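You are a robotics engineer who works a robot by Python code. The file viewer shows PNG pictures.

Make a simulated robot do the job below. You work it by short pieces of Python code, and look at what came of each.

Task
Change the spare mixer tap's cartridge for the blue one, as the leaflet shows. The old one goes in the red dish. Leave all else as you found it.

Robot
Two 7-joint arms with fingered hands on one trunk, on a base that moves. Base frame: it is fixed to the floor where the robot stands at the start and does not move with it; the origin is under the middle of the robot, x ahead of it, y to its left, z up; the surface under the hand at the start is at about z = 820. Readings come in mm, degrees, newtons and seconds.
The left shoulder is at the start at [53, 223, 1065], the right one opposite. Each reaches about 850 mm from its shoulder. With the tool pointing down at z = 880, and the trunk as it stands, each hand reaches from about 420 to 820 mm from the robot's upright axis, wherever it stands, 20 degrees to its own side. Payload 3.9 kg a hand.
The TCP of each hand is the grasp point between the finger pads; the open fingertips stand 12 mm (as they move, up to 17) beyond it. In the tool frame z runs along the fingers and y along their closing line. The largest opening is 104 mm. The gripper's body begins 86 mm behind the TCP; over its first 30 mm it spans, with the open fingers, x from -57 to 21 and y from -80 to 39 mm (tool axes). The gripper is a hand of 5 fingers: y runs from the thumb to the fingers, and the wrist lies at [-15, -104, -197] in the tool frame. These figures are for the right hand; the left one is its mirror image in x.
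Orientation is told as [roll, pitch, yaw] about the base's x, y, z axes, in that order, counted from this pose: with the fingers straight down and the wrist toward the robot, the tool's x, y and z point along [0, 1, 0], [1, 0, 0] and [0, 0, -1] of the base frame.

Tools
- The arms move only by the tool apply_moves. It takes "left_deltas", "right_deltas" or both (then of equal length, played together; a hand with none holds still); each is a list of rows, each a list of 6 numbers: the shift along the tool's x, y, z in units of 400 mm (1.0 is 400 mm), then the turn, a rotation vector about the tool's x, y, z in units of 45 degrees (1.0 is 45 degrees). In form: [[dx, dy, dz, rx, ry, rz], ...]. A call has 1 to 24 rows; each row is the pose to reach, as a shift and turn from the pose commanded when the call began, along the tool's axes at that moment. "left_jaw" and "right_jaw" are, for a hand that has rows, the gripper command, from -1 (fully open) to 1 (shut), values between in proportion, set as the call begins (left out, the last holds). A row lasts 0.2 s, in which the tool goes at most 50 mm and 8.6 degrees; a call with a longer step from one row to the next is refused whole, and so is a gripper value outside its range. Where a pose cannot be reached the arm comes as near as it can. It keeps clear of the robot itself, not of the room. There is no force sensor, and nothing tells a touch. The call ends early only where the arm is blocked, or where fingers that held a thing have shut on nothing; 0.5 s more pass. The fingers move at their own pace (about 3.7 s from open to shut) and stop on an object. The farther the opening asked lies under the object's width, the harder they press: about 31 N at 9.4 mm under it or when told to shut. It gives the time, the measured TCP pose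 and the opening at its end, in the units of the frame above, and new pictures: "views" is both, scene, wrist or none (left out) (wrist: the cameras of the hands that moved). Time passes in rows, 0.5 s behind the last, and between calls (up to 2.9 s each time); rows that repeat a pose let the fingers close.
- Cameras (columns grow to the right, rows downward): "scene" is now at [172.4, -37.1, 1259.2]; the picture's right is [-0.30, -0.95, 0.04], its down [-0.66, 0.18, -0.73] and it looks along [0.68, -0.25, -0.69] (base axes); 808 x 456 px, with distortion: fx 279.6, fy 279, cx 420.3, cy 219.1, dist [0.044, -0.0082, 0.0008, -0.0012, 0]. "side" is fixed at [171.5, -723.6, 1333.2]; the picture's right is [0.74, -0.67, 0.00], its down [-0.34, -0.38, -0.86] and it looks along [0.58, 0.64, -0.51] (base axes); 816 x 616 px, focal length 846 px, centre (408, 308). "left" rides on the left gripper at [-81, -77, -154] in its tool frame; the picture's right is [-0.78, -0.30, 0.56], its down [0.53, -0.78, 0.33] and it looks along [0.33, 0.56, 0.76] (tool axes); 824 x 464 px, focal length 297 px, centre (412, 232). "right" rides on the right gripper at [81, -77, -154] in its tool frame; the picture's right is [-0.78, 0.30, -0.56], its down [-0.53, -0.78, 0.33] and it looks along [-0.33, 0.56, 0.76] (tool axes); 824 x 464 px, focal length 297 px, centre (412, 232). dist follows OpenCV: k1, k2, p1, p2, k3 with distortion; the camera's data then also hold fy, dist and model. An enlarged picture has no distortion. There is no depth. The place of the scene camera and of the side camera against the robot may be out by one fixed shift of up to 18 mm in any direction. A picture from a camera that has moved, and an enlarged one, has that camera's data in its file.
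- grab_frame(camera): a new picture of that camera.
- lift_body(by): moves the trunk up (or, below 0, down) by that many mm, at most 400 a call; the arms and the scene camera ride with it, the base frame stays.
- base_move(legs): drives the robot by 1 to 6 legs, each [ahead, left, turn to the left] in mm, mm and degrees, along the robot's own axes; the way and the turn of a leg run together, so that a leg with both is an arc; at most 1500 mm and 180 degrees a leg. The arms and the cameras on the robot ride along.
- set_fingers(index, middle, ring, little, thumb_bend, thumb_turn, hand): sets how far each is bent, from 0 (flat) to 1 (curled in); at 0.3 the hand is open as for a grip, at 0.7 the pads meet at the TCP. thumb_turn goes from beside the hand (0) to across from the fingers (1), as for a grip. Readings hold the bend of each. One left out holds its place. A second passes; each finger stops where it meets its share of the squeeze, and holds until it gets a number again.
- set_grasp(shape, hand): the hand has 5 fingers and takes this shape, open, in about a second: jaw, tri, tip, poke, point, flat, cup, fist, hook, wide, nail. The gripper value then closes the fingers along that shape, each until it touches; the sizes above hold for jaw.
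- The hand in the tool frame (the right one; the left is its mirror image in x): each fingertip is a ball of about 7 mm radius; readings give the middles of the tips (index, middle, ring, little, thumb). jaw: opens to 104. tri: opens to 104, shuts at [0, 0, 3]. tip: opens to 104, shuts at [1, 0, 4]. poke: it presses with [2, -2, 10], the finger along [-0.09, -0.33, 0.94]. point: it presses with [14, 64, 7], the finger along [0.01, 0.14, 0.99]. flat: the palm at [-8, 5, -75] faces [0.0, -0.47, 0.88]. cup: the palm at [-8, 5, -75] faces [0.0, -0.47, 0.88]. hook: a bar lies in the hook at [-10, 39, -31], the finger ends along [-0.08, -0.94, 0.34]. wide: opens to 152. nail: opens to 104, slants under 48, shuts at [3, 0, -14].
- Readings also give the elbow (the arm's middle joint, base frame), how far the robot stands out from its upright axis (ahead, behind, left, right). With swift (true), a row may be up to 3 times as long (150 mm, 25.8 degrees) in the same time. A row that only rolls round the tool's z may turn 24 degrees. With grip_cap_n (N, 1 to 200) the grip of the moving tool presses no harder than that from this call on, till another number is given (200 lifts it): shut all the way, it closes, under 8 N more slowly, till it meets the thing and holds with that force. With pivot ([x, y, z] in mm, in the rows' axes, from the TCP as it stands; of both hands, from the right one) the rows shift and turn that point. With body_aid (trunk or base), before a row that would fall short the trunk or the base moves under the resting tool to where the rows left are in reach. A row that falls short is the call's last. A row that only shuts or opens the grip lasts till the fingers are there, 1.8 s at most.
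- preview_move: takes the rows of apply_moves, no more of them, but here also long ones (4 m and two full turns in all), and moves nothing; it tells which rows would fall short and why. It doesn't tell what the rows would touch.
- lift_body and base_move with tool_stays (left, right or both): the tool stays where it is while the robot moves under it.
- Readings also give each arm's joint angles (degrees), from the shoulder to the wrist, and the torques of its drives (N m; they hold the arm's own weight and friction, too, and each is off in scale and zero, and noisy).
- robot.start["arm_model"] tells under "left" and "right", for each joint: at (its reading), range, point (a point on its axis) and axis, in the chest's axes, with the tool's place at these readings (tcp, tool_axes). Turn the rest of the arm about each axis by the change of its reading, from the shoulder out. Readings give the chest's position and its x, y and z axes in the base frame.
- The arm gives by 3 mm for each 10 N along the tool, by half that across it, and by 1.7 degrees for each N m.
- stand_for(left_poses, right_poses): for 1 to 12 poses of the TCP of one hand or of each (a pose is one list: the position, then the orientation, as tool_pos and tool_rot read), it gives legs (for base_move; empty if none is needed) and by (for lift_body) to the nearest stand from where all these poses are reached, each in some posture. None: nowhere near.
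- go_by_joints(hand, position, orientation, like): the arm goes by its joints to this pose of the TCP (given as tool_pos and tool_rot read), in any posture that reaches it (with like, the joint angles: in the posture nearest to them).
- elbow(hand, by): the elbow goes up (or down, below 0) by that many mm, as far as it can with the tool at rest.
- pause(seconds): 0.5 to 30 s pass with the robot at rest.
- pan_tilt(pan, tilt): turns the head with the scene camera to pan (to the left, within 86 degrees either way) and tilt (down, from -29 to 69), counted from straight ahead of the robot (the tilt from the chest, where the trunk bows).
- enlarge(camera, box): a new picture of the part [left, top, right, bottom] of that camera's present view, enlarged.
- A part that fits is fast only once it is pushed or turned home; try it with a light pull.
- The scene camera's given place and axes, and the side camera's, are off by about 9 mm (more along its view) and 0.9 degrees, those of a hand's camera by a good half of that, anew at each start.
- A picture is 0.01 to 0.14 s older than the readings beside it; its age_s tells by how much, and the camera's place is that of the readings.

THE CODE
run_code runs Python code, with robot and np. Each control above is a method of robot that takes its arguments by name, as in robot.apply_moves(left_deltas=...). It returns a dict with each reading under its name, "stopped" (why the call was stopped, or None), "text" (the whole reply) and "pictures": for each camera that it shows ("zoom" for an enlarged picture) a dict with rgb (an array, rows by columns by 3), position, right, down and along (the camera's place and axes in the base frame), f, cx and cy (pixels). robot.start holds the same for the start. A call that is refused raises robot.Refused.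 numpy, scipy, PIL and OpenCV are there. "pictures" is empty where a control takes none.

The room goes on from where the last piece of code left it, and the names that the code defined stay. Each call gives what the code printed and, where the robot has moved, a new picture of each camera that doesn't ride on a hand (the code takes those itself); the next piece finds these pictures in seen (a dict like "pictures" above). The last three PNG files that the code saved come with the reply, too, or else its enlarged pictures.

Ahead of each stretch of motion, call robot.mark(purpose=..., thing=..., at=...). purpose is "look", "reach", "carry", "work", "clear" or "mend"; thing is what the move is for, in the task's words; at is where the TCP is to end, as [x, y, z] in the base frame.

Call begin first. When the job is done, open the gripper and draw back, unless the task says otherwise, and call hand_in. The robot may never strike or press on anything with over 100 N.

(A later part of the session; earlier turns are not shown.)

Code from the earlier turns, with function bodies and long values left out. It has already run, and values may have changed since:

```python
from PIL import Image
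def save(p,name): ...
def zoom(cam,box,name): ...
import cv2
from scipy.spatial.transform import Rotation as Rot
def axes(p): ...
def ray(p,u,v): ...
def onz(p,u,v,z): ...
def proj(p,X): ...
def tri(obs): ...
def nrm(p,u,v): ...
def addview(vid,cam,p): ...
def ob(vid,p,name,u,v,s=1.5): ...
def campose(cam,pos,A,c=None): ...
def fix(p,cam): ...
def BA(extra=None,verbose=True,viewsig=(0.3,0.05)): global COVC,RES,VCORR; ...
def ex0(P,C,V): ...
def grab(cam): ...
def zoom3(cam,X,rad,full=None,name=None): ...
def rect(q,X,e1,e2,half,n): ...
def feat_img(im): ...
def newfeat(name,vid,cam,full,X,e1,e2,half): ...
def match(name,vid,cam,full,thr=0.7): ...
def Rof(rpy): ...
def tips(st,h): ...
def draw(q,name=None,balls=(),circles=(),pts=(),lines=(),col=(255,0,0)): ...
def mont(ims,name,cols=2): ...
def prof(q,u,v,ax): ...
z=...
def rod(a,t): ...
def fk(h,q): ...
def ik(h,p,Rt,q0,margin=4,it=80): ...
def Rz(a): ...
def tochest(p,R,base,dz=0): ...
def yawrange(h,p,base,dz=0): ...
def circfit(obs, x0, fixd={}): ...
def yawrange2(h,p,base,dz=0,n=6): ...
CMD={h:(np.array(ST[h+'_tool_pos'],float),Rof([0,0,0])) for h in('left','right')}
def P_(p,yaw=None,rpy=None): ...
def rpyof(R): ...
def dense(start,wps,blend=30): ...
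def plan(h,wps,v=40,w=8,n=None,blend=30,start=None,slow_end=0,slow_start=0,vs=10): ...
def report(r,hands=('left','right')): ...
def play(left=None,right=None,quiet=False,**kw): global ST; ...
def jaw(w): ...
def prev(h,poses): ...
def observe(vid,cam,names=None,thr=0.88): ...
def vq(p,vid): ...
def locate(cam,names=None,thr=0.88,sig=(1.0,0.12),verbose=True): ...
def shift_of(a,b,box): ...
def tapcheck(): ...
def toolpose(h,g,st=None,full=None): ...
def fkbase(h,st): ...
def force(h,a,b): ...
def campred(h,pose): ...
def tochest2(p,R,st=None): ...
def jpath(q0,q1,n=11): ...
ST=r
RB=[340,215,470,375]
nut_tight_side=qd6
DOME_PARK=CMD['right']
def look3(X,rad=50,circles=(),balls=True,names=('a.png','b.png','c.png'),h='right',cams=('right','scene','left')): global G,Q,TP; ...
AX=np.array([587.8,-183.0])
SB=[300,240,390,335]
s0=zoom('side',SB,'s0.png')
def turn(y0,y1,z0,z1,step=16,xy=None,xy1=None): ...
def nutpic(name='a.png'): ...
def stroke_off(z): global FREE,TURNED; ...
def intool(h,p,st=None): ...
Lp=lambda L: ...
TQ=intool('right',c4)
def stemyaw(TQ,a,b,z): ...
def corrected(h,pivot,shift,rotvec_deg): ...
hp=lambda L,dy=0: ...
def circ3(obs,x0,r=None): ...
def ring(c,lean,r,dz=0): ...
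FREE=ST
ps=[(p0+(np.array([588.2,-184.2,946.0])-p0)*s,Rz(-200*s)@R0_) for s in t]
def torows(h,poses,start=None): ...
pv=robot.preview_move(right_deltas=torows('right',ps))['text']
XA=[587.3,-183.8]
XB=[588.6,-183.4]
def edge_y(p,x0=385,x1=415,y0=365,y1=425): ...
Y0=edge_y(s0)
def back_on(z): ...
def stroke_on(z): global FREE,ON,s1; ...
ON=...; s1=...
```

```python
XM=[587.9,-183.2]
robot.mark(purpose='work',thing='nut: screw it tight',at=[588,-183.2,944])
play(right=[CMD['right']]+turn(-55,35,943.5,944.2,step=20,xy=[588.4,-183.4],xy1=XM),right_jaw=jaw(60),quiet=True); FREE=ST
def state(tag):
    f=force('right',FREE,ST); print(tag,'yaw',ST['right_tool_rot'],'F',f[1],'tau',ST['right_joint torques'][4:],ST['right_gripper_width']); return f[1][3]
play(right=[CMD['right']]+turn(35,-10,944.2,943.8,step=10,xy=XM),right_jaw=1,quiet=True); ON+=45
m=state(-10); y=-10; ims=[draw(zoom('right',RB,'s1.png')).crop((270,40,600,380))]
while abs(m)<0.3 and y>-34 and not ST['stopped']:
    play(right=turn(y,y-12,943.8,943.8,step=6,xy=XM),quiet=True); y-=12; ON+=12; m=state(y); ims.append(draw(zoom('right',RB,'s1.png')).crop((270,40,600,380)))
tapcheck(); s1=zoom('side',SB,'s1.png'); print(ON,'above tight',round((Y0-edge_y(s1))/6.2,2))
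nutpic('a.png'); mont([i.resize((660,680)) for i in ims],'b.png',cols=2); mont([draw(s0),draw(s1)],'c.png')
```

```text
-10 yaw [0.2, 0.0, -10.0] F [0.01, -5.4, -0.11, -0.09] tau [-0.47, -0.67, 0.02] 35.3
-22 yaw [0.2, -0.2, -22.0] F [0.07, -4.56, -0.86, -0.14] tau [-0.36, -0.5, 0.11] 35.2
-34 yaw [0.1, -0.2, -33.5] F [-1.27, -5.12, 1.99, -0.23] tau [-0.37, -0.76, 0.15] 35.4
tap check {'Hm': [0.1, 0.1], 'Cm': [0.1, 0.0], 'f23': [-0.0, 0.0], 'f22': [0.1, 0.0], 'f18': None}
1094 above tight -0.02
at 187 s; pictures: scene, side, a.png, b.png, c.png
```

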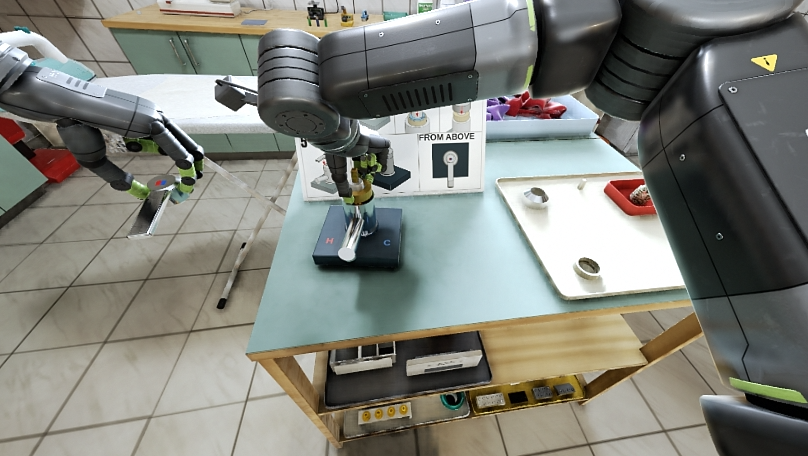

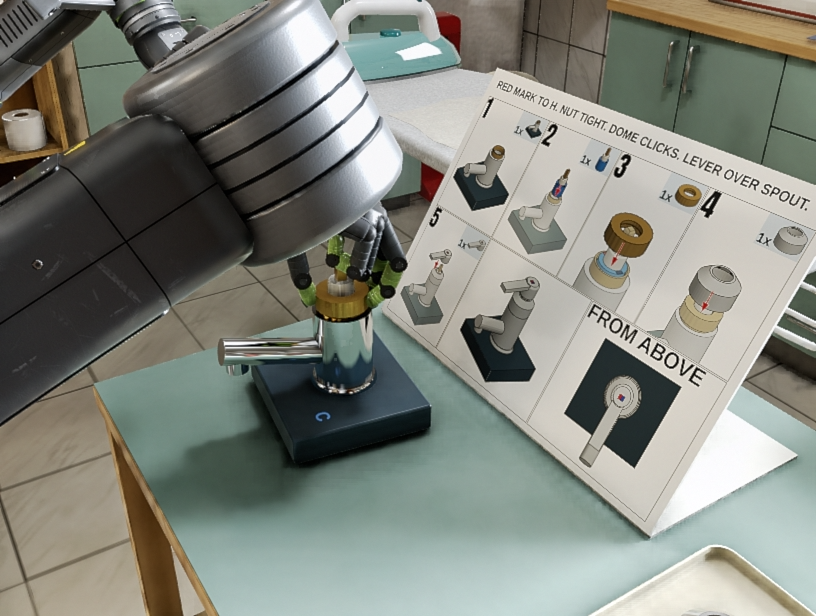

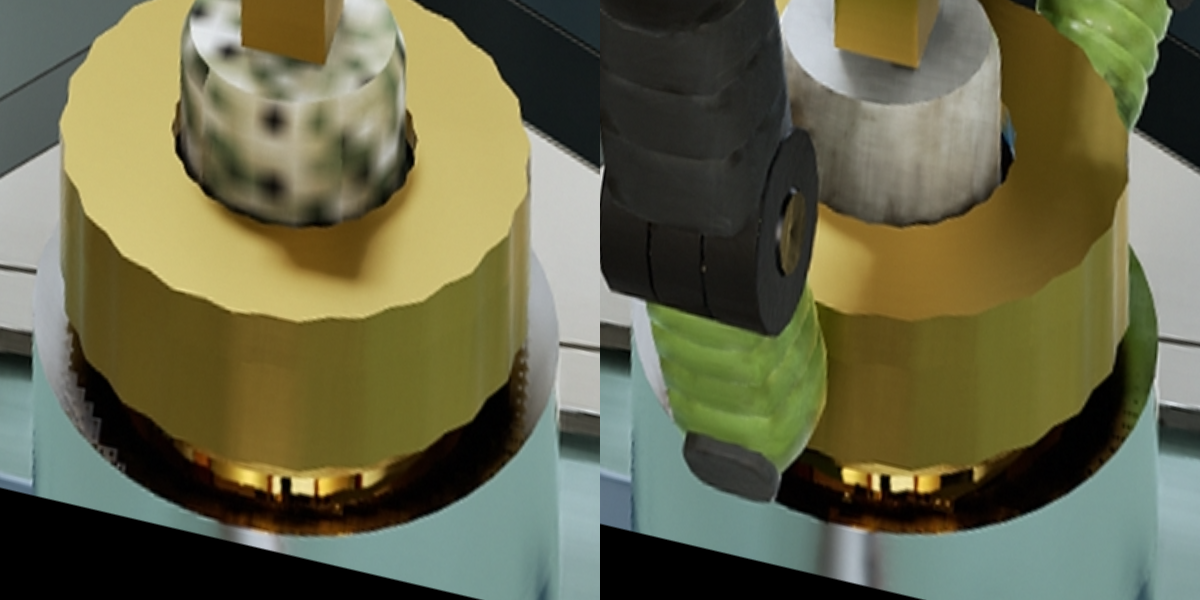

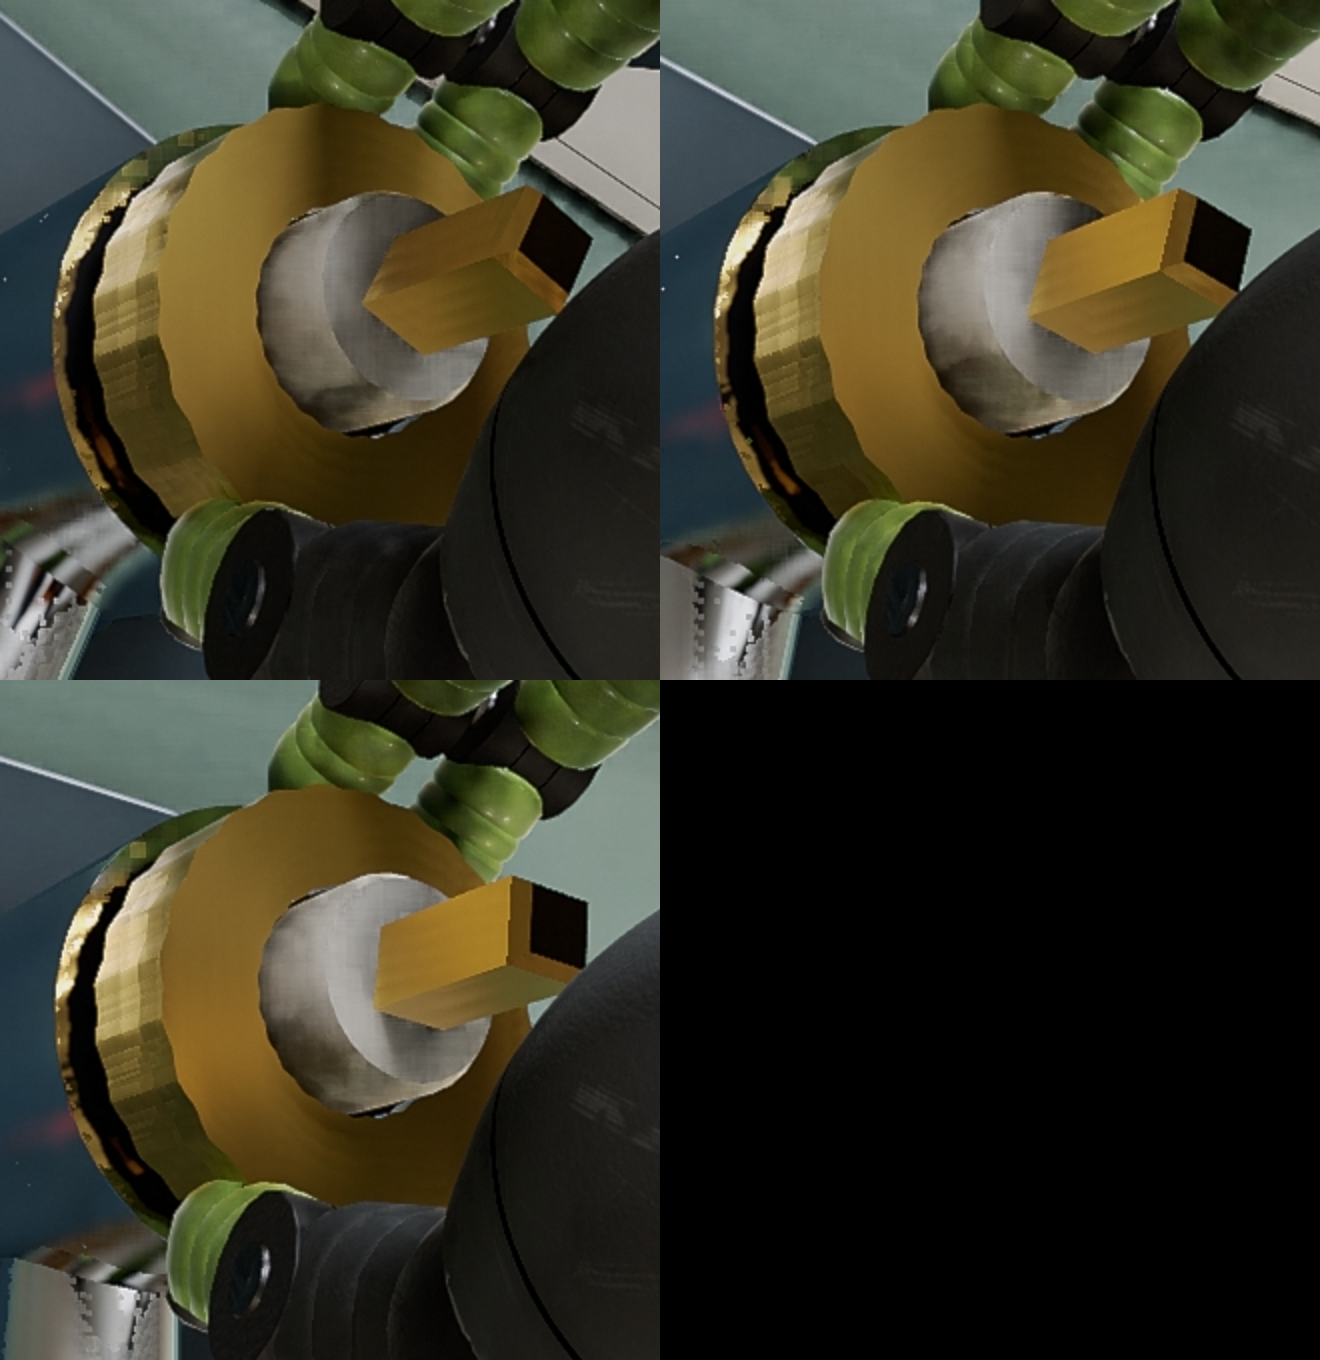

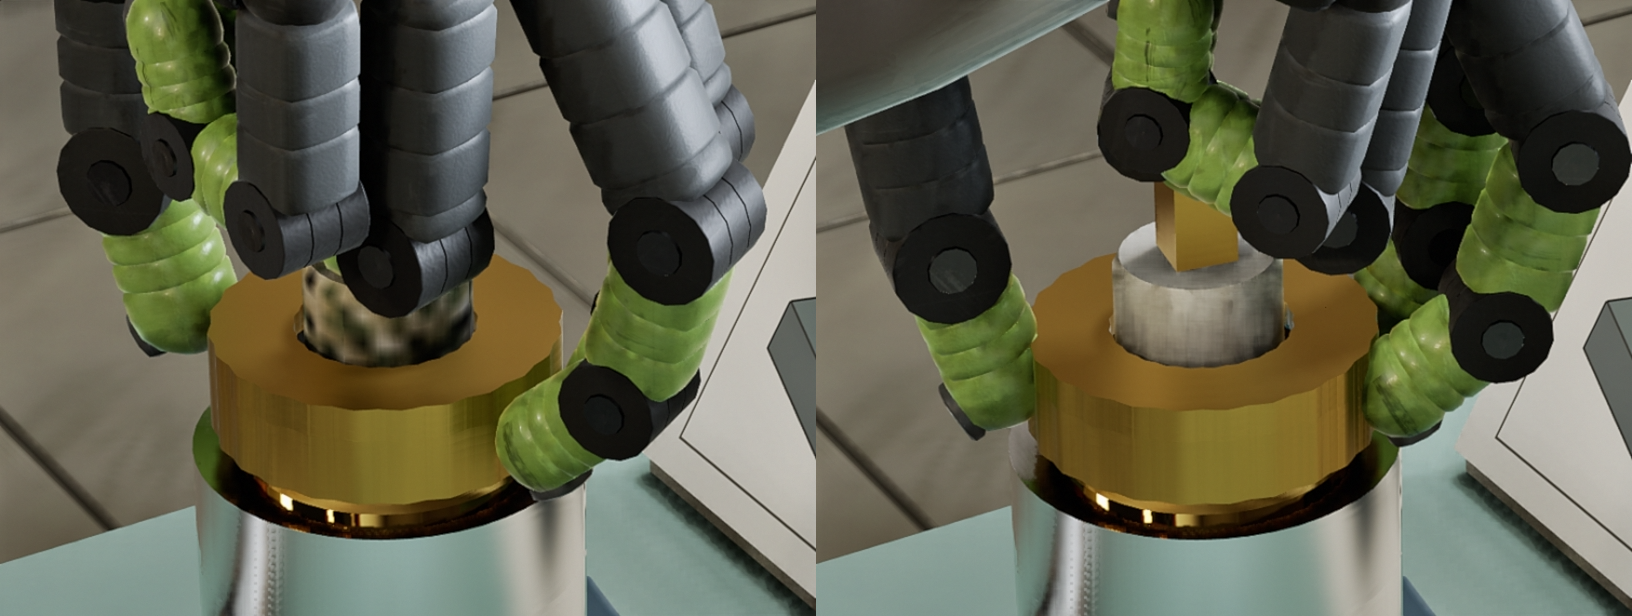

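```python
sA=s1; side_ims=[sA]
for k in range(2):
    play(right=turn(y,y-6,943.8,943.8,step=3,xy=XM),quiet=True); y-=6; m=state(y); tapcheck(); side_ims.append(zoom('side',SB,'s1.png'))
    if abs(m)>0.5 or ST['stopped']: break
mont([draw(p).crop((190,300,590,520)).resize((1200,660)) for p in [s0]+side_ims],'a.png',cols=1)
zoom('right',RB,'b.png')
```

```text
-40 yaw [0.0, -0.3, -39.9] F [-2.89, -5.04, -0.33, -0.23] tau [0.19, -0.75, 0.09] 35.3
tap check {'Hm': [0.1, -0.0], 'Cm': [0.1, -0.1], 'f23': [-0.0, -0.0], 'f22': [0.1, -0.0], 'f18': None}
-46 yaw [0.0, -0.1, -45.5] F [-4.84, -6.2, 0.99, -0.23] tau [0.33, -1.18, 0.06] 35.2
tap check {'Hm': [-0.0, -0.0], 'Cm': [-0.0, -0.1], 'f23': [-0.2, -0.0], 'f22': [-0.0, -0.0], 'f18': None}
at 189 s; pictures: scene, side, s1.png, b.png
```

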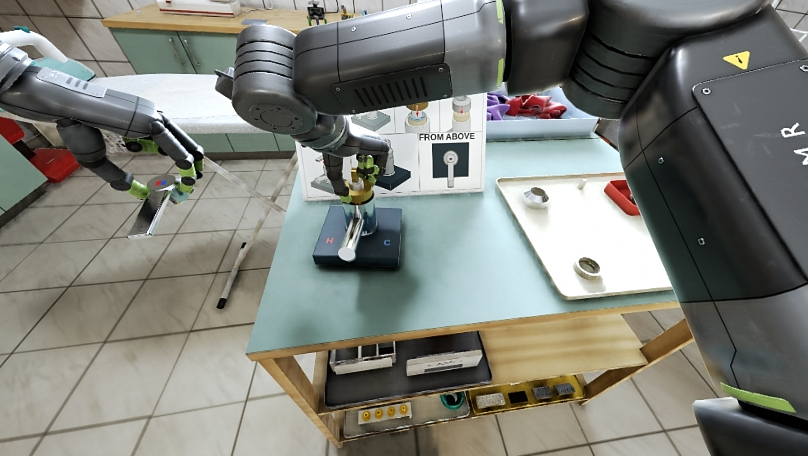

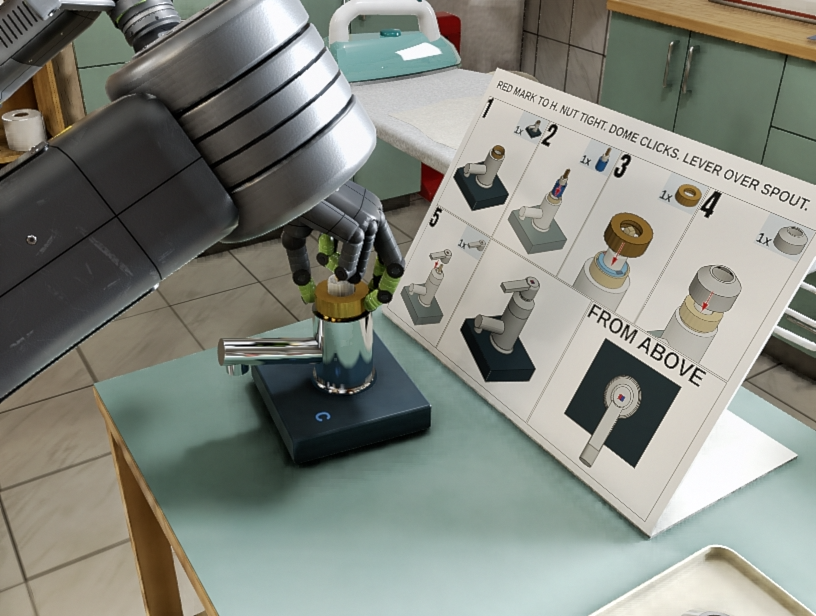

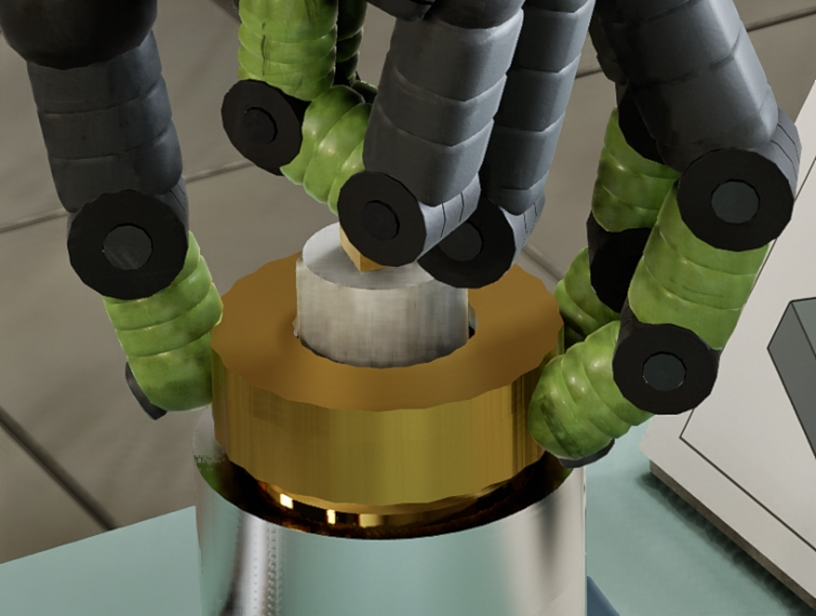

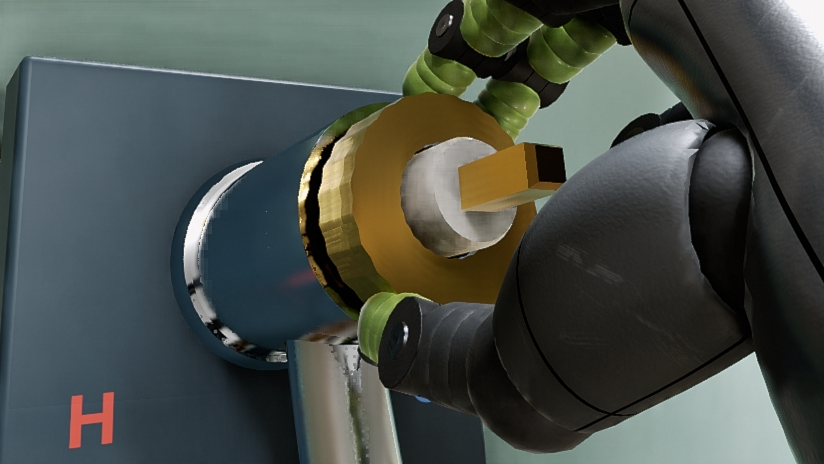

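```python
gD=locate('side',verbose=False)
def knurl(p,plot=None):
    q=gD(p); az=np.degrees(np.arctan2(*(q['position'][:2]-AX)[::-1])); th=np.arange(az-50,az+40,0.25); rr=np.arange(22.5,27,0.02)
    T_,R_=np.meshgrid(np.radians(th),rr); P=np.c_[AX[0]+(R_*np.cos(T_)).ravel(),AX[1]+(R_*np.sin(T_)).ravel(),np.full(T_.size,948.3)]
    uv=(proj(q,P)-.5).astype(np.float32); im=cv2.remap(np.asarray(p['rgb']).astype(np.float32),uv[:,0].reshape(T_.shape),uv[:,1].reshape(T_.shape),cv2.INTER_CUBIC)
    c=cv2.GaussianBlur(im[...,0]/(im[...,1]+1),(0,0),sigmaX=2,sigmaY=10); e=rr[np.argmin(np.diff(c,axis=0)[10:-10],0)+10]
    e=e-np.polyval(np.polyfit(th-az,e,3),th-az)
    return th,e,im
out=[]
for p in [s0]+side_ims:
    th,e,im=knurl(p); out.append(Image.fromarray(np.clip(im*1.5,0,255).astype(np.uint8)).resize((1080,225)))
    print({N:(round(abs(z:=(e*np.exp(1j*N*np.radians(th))).mean()),3),round(np.degrees(np.angle(z))/N,1)) for N in(20,24)})
mont(out,'d.png',cols=1)
```

```text
{20: (np.float64(0.02), np.float64(-6.9)), 24: (np.float64(0.115), np.float64(-4.1))}
{20: (np.float64(0.02), np.float64(2.4)), 24: (np.float64(0.094), np.float64(-0.9))}
{20: (np.float64(0.009), np.float64(2.2)), 24: (np.float64(0.128), np.float64(-6.7))}
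{20: (np.float64(0.015), np.float64(-7.3)), 24: (np.float64(0.111), np.float64(3.2))}
at 189 s; pictures: d.png
```

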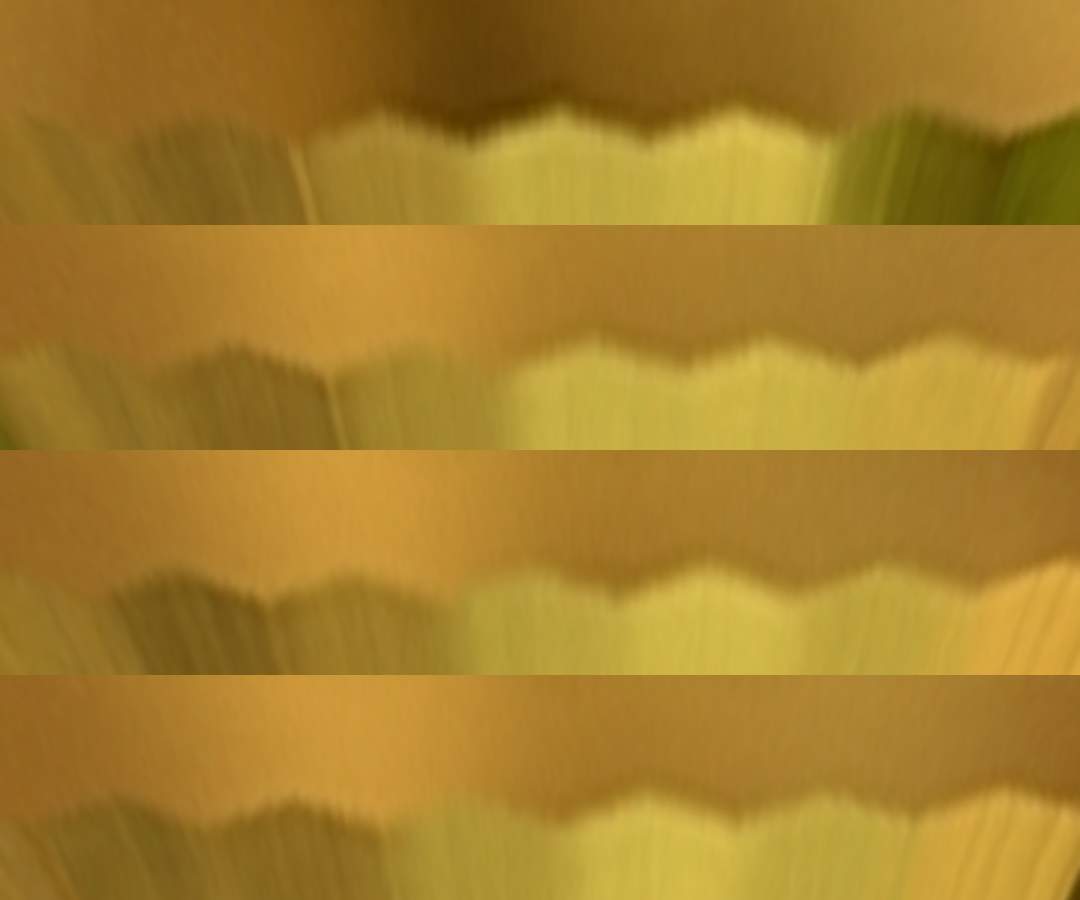

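```python
def phase(p):
    th,e,im=knurl(p); m=th<th[0]+60; e=e[m]-e[m].mean(); return np.degrees(np.angle((e*np.exp(1j*24*np.radians(th[m]))).mean()))/24
ph=phase(side_ims[-1])
robot.mark(purpose='work',thing='nut: screw it tight',at=[588,-183.2,944])
for k in range(5):
    play(right=turn(y,y-8,943.7,943.7,step=4,xy=CMD['right'][0][:2],xy1=[588.3,-183.0]),quiet=True); y-=8; m=state(y); tapcheck(); side_ims.append(zoom('side',SB,'s1.png'))
    p2=phase(side_ims[-1]); d=(ph-p2+3)%15-3; ph=p2; print('nut turned',round(d,1),'height',round((Y0-edge_y(side_ims[-1]))/6.2,2))
    if abs(m)>0.65 or d<4 or ST['stopped']: break
zoom('right',RB,'b.png')
```

```text
-54 yaw [-0.1, -0.2, -53.7] F [-3.59, -4.52, 0.19, -0.41] tau [0.31, -0.81, 0.23] 34.2
tap check {'Hm': [0.1, 0.1], 'Cm': [0.1, 0.1], 'f23': None, 'f22': [0.1, 0.1], 'f18': None}
nut turned 1.6 height -0.03
at 190 s; pictures: scene, side, s1.png, b.png
```

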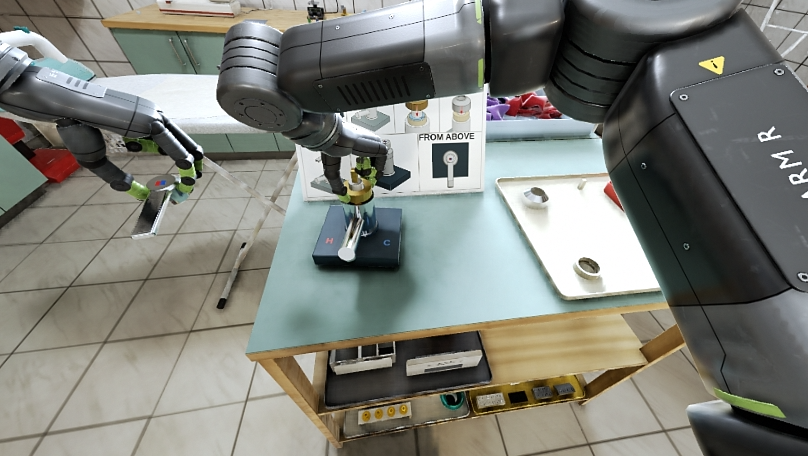

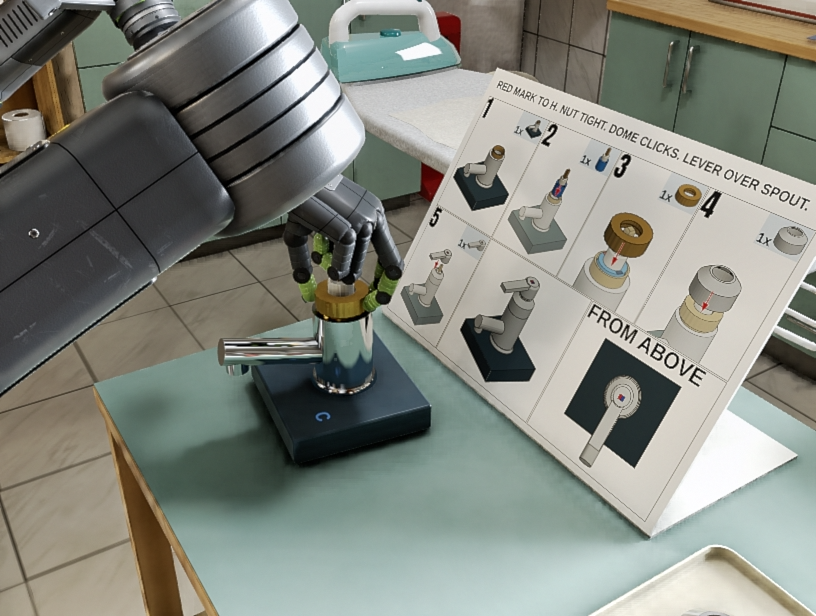

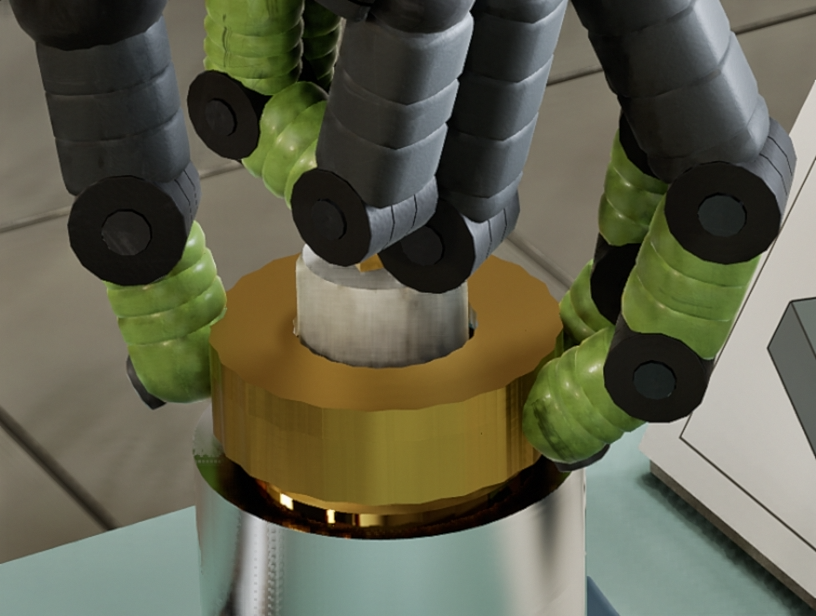

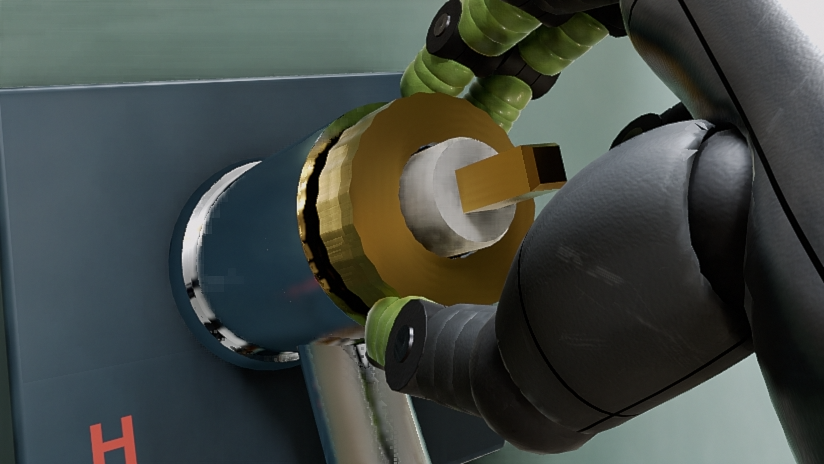

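```python
play(right=turn(y,y-8,943.7,943.7,step=4,xy=[588.3,-183.0]),quiet=True); y-=8; m=state(y); tapcheck(); side_ims.append(zoom('side',SB,'s1.png'))
p2=phase(side_ims[-1]); d=(ph-p2+3)%15-3; ph=p2; print('nut turned',round(d,1),'height',round((Y0-edge_y(side_ims[-1]))/6.2,2))
zoom('right',RB,'b.png')
dt=circfit([(TQ,[(405,180),(418,138),(452,118),(495,130),(522,170),(529,215),(512,255),(480,269),(440,256),(412,217)])],[0,0,-14,16.4],{3:16.4}); print(dt)
ds=circfit([(TQ,[(331,190),(345,125),(385,88),(420,81),(460,88),(345,250),(368,286),(440,332)])],[0,0,-4,27.8],{3:27.8}); print(ds)
print('ref',circfit([(TQ,[(414,180),(428,135),(462,116),(505,128),(490,267),(450,254),(421,215)])],[0,0,-14,16.4],{3:16.4}),circfit([(TQ,[(341,190),(354,125),(392,87),(355,250),(378,286)])],[0,0,-4,27.8],{3:27.8}))
```

```text
-62 yaw [0.1, -0.3, -61.1] F [-3.47, -3.32, 0.49, -0.58] tau [0.33, -0.65, 0.41] 34.3
tap check {'Hm': [0.0, 0.1], 'Cm': [0.0, 0.0], 'f23': None, 'f22': [0.0, 0.1], 'f18': None}
nut turned 6.9 height -0.17
(array([ -0.6,  -0.6, -13.4,  16.4]), 0.31)
(array([ 0.3, -1.2, -4.9, 27.8]), 0.49)
ref (array([ -1.3,  -0.3, -16. ,  16.4]), 0.25) (array([-1.3,  0.6, -4.7, 27.8]), 0.13)
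at 191 s; pictures: scene, side, s1.png, b.png
```

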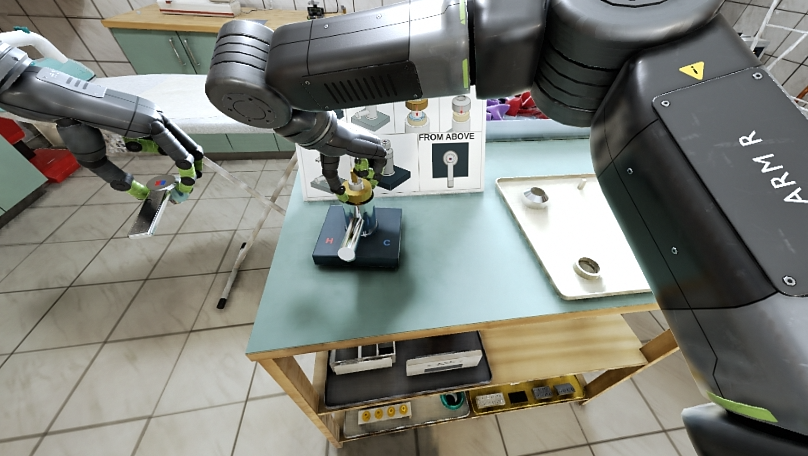

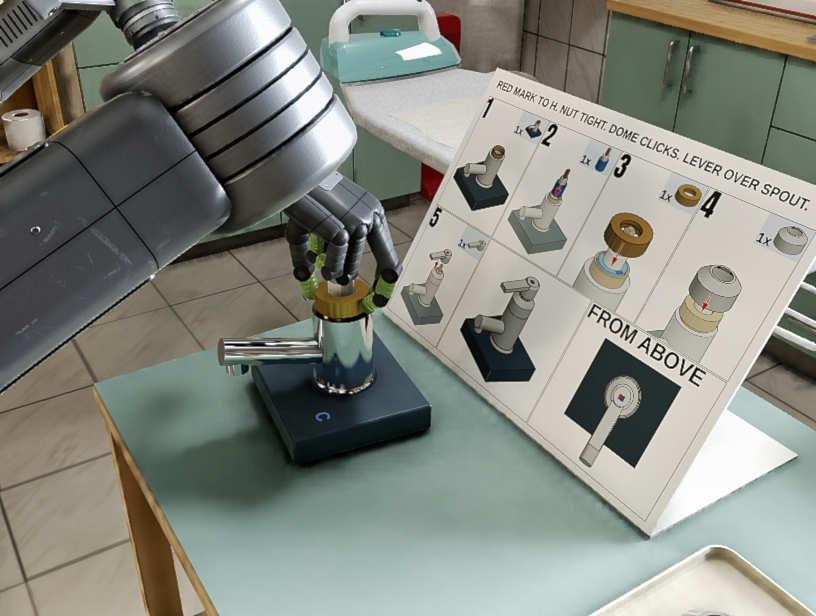

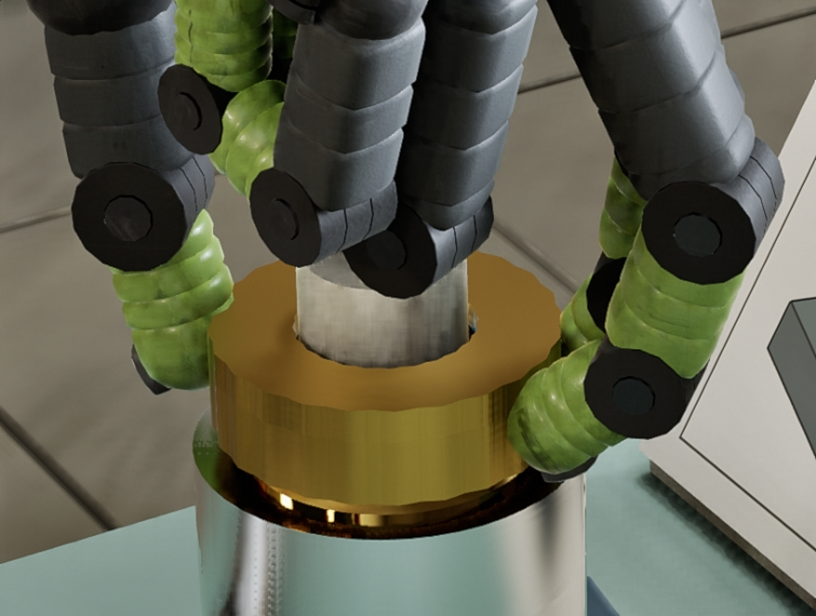

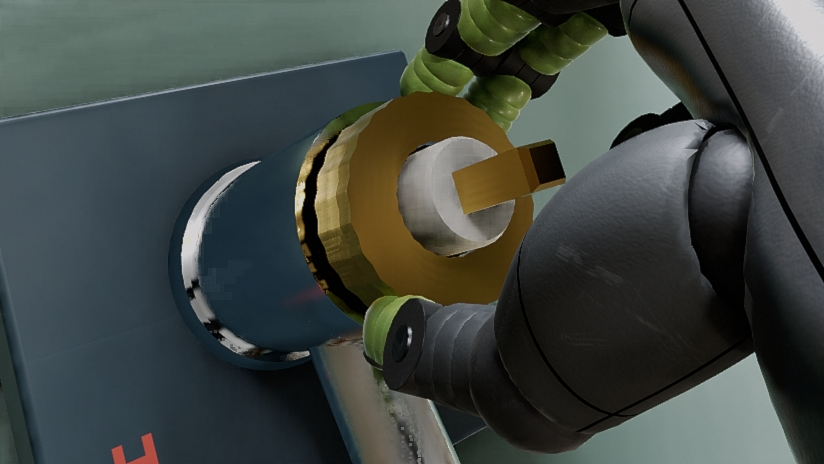

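```python
def rimh(p):
    q=gD(p); az=np.degrees(np.arctan2(*(q['position'][:2]-AX)[::-1])); th=np.arange(az-25,az+20,0.25); zz=np.arange(946.5,951,0.01)
    T_,Z_=np.meshgrid(np.radians(th),zz); P=np.c_[AX[0]+24.9*np.cos(T_).ravel(),AX[1]+24.9*np.sin(T_).ravel(),Z_.ravel()]
    uv=(proj(q,P)-.5).astype(np.float32); im=cv2.remap(np.asarray(p['rgb']).astype(np.float32),uv[:,0].reshape(T_.shape),uv[:,1].reshape(T_.shape),cv2.INTER_CUBIC)
    c=cv2.GaussianBlur(im[...,0]/(im[...,1]+1),(0,0),sigmaX=2,sigmaY=2); lo=c[:30].mean(0); hi=c[-30:].mean(0)
    return round(float(np.mean([zz[np.argmax(c[:,k]>(lo[k]+hi[k])/2)] for k in range(len(th))])),3)
print('original',rimh(s0),rimh(nut_tight_side),phase(s0),phase(nut_tight_side)); print([(rimh(p),round(phase(p),1)) for p in side_ims])
```

```text
original 948.258 948.222 -3.55590921737091 -4.184039691942809
[(948.144, np.float64(-0.5)), (948.123, np.float64(-6.8)), (948.094, np.float64(3.1)), (948.083, np.float64(1.5)), (948.054, np.float64(-5.4))]
at 191 s; pictures: none, as the robot has not moved
```

```python
robot.mark(purpose='clear',thing='nut',at=[588,-183,1020])
play(right=[CMD['right']],right_jaw=jaw(68),quiet=True)
sR=zoom('side',SB,'s1.png'); print('after release',rimh(sR),phase(sR))
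p0,R0_=DOME_PARK; DG=p0+R0_@np.array([-0.1,-0.5,2.2]); print(DG)
robot.mark(purpose='reach',thing='dome',at=DG.tolist())
ps=plan('right',[P_([588.3,-183,1025],-58),P_([586,-380,1005],-15),P_(DG+[0,0,85],20),P_(DG,20)],v=45,blend=25,slow_end=10); print(len(ps))
pv=robot.preview_move(right_deltas=torows('right',ps))['text']; print(pv)
if 'every row' in pv:
    play(right=ps)
    d5=zoom('right',RB,'s0.png'); draw(dict(TQ,rgb=d5['rgb']),'a1.png',circles=[([0,-0.4,-15.8],16.4),([0,-0.4,-5.8],27.8)])
    gS=locate('scene'); qs11=gS(zoom3('scene',np.r_[AX,950],45)); gL=locate('left'); ql11=gL(zoom3('left',np.r_[AX,950],45)); mont([draw(qs11),draw(ql11)],'b1.png',cols=1)
    qd11=gD(zoom3('side',np.r_[AX,950],45)); draw(qd11,'c1.png')
```

```text
after release 948.148 -6.3004030833945786
[ 584.6 -585.3  840.5]
17
every row is in reach
right fingertips at the last pose, as now bent (base frame): [[620.0, -563.0, 836.0], [626.0, -579.0, 836.0], [586.0, -611.0, 896.0], [590.0, -623.0, 902.0], [545.0, -599.0, 837.0]]
t 197.1 stopped None
right [584.2, -585.7, 840.5] [-0.1, 0.1, 20.1] cmd [ 584.6 -585.3  840.5] [ 0.  0. 20.] w 67.1
  tips [[8.7, 41.8, 4.4], [-9.4, 41.2, 4.4], [-25.2, -6.8, -54.6], [-36.6, -7.7, -61.7], [0.4, -41.4, 3.5]] 
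  q [112.4, 73.9, -112.7, 80.5, 107.4, -46.0, -20.4] tau [12.23, -2.35, 9.64, -1.04, 0.24, 0.51, 0.14]
scene located by 26 shift [-0.   0.  -0.1] rot [0.0, 0.0, -0.0] rms 0.18
left located by 13 shift [-0.  -0.5 -0.8] rot [-0.18, -0.04, 0.07] rms 0.4
at 197 s; pictures: scene, side, a1.png, b1.png, c1.png
```

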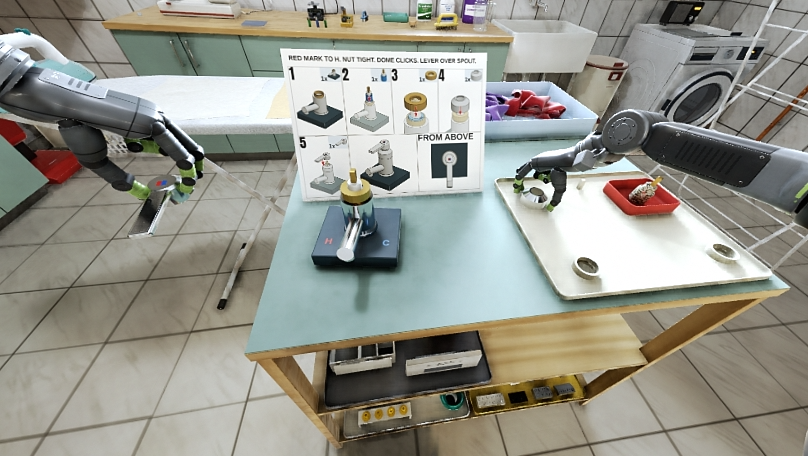

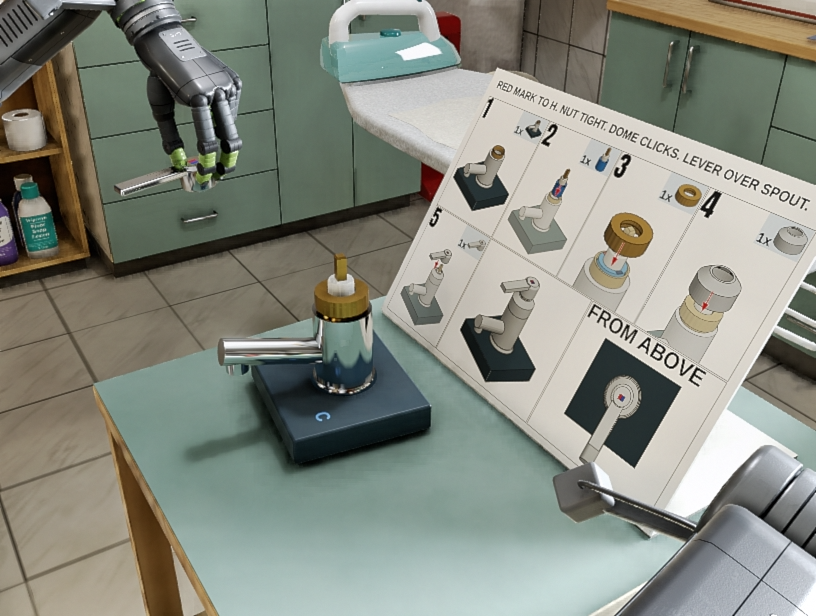

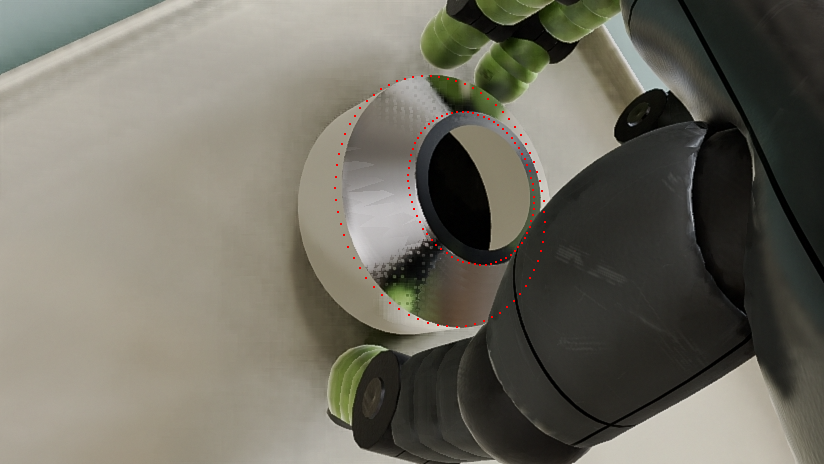

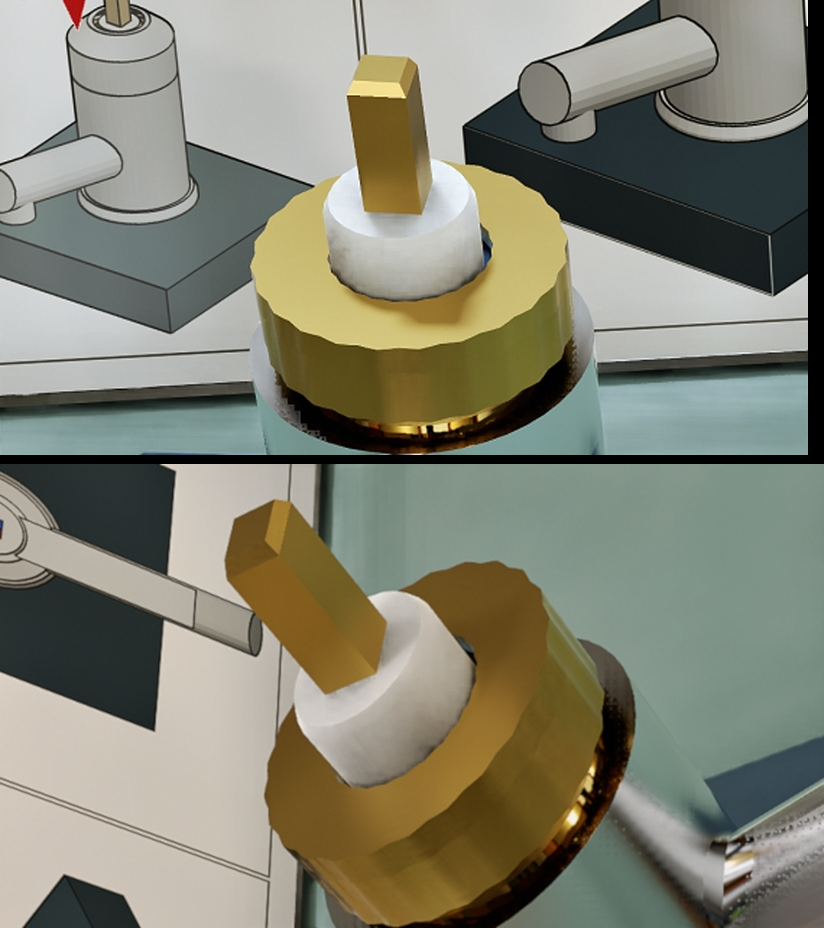

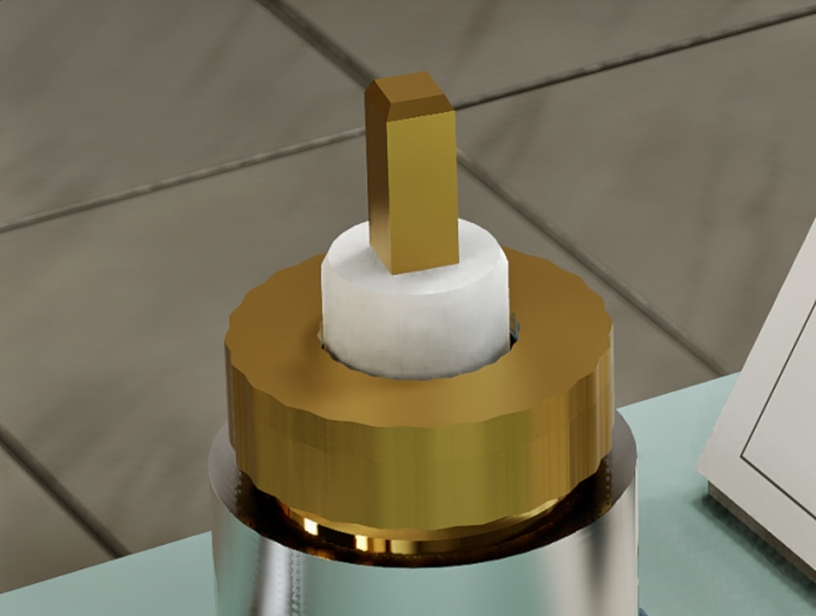

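```python
play(right=[CMD['right']],right_jaw=1,grip_cap_n=30,quiet=True); print(ST['right_gripper_width'])
robot.mark(purpose='carry',thing='dome: onto the tap',at=[587,-182.4,945])
DC=np.array([587.0,-182.4])
ps=plan('right',[P_(DG+[0,0,85],20),P_([586,-400,1010],28),P_(np.r_[DC,1030],35),P_(np.r_[DC,968],35)],v=45,blend=22,slow_start=3,slow_end=12,vs=8); print(len(ps))
pv=robot.preview_move(right_deltas=torows('right',ps))['text']; print(pv)
if 'every row' in pv and ST['right_gripper_width']>30:
    play(right=ps)
    look3(np.r_[AX,960],rad=48,balls=False,names=('a2.png','b2.png','c2.png'))
```

```text
41.6
17
every row is in reach
right fingertips at the last pose, as now bent (base frame): [[606.0, -157.0, 964.0], [617.0, -172.0, 964.0], [595.0, -206.0, 1030.0], [601.0, -216.0, 1035.0], [561.0, -201.0, 965.0]]
t 203.4 stopped None
right [586.6, -182.1, 967.9] [0.0, -0.2, 35.2] cmd [ 587.  -182.4  968. ] [ 0.  0. 35.] w 41.3
  tips [[10.3, 30.2, 3.5], [-8.5, 31.7, 4.2], [-25.6, -4.4, -66.2], [-36.7, -4.4, -70.0], [1.6, -32.9, 3.5]] 
  q [125.6, 34.9, -108.3, 98.3, 93.4, -51.5, 30.5] tau [16.63, 0.22, 9.12, -2.84, -0.32, 0.58, 0.08]
right located by 11 shift [-0.8  1.2  0.9] rot [-0.02, 0.13, -0.07] rms 0.47
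scene located by 12 shift [0.1 0.1 0. ] rot [0.0, 0.01, -0.0] rms 0.1
left located by 12 shift [-0.4 -0.5 -1. ] rot [0.01, 0.01, 0.04] rms 0.28
tool [ 586.1 -181.2  969.1] [-0.1 -0.2 35.2]
at 203 s; pictures: scene, side, a2.png, b2.png, c2.png
```

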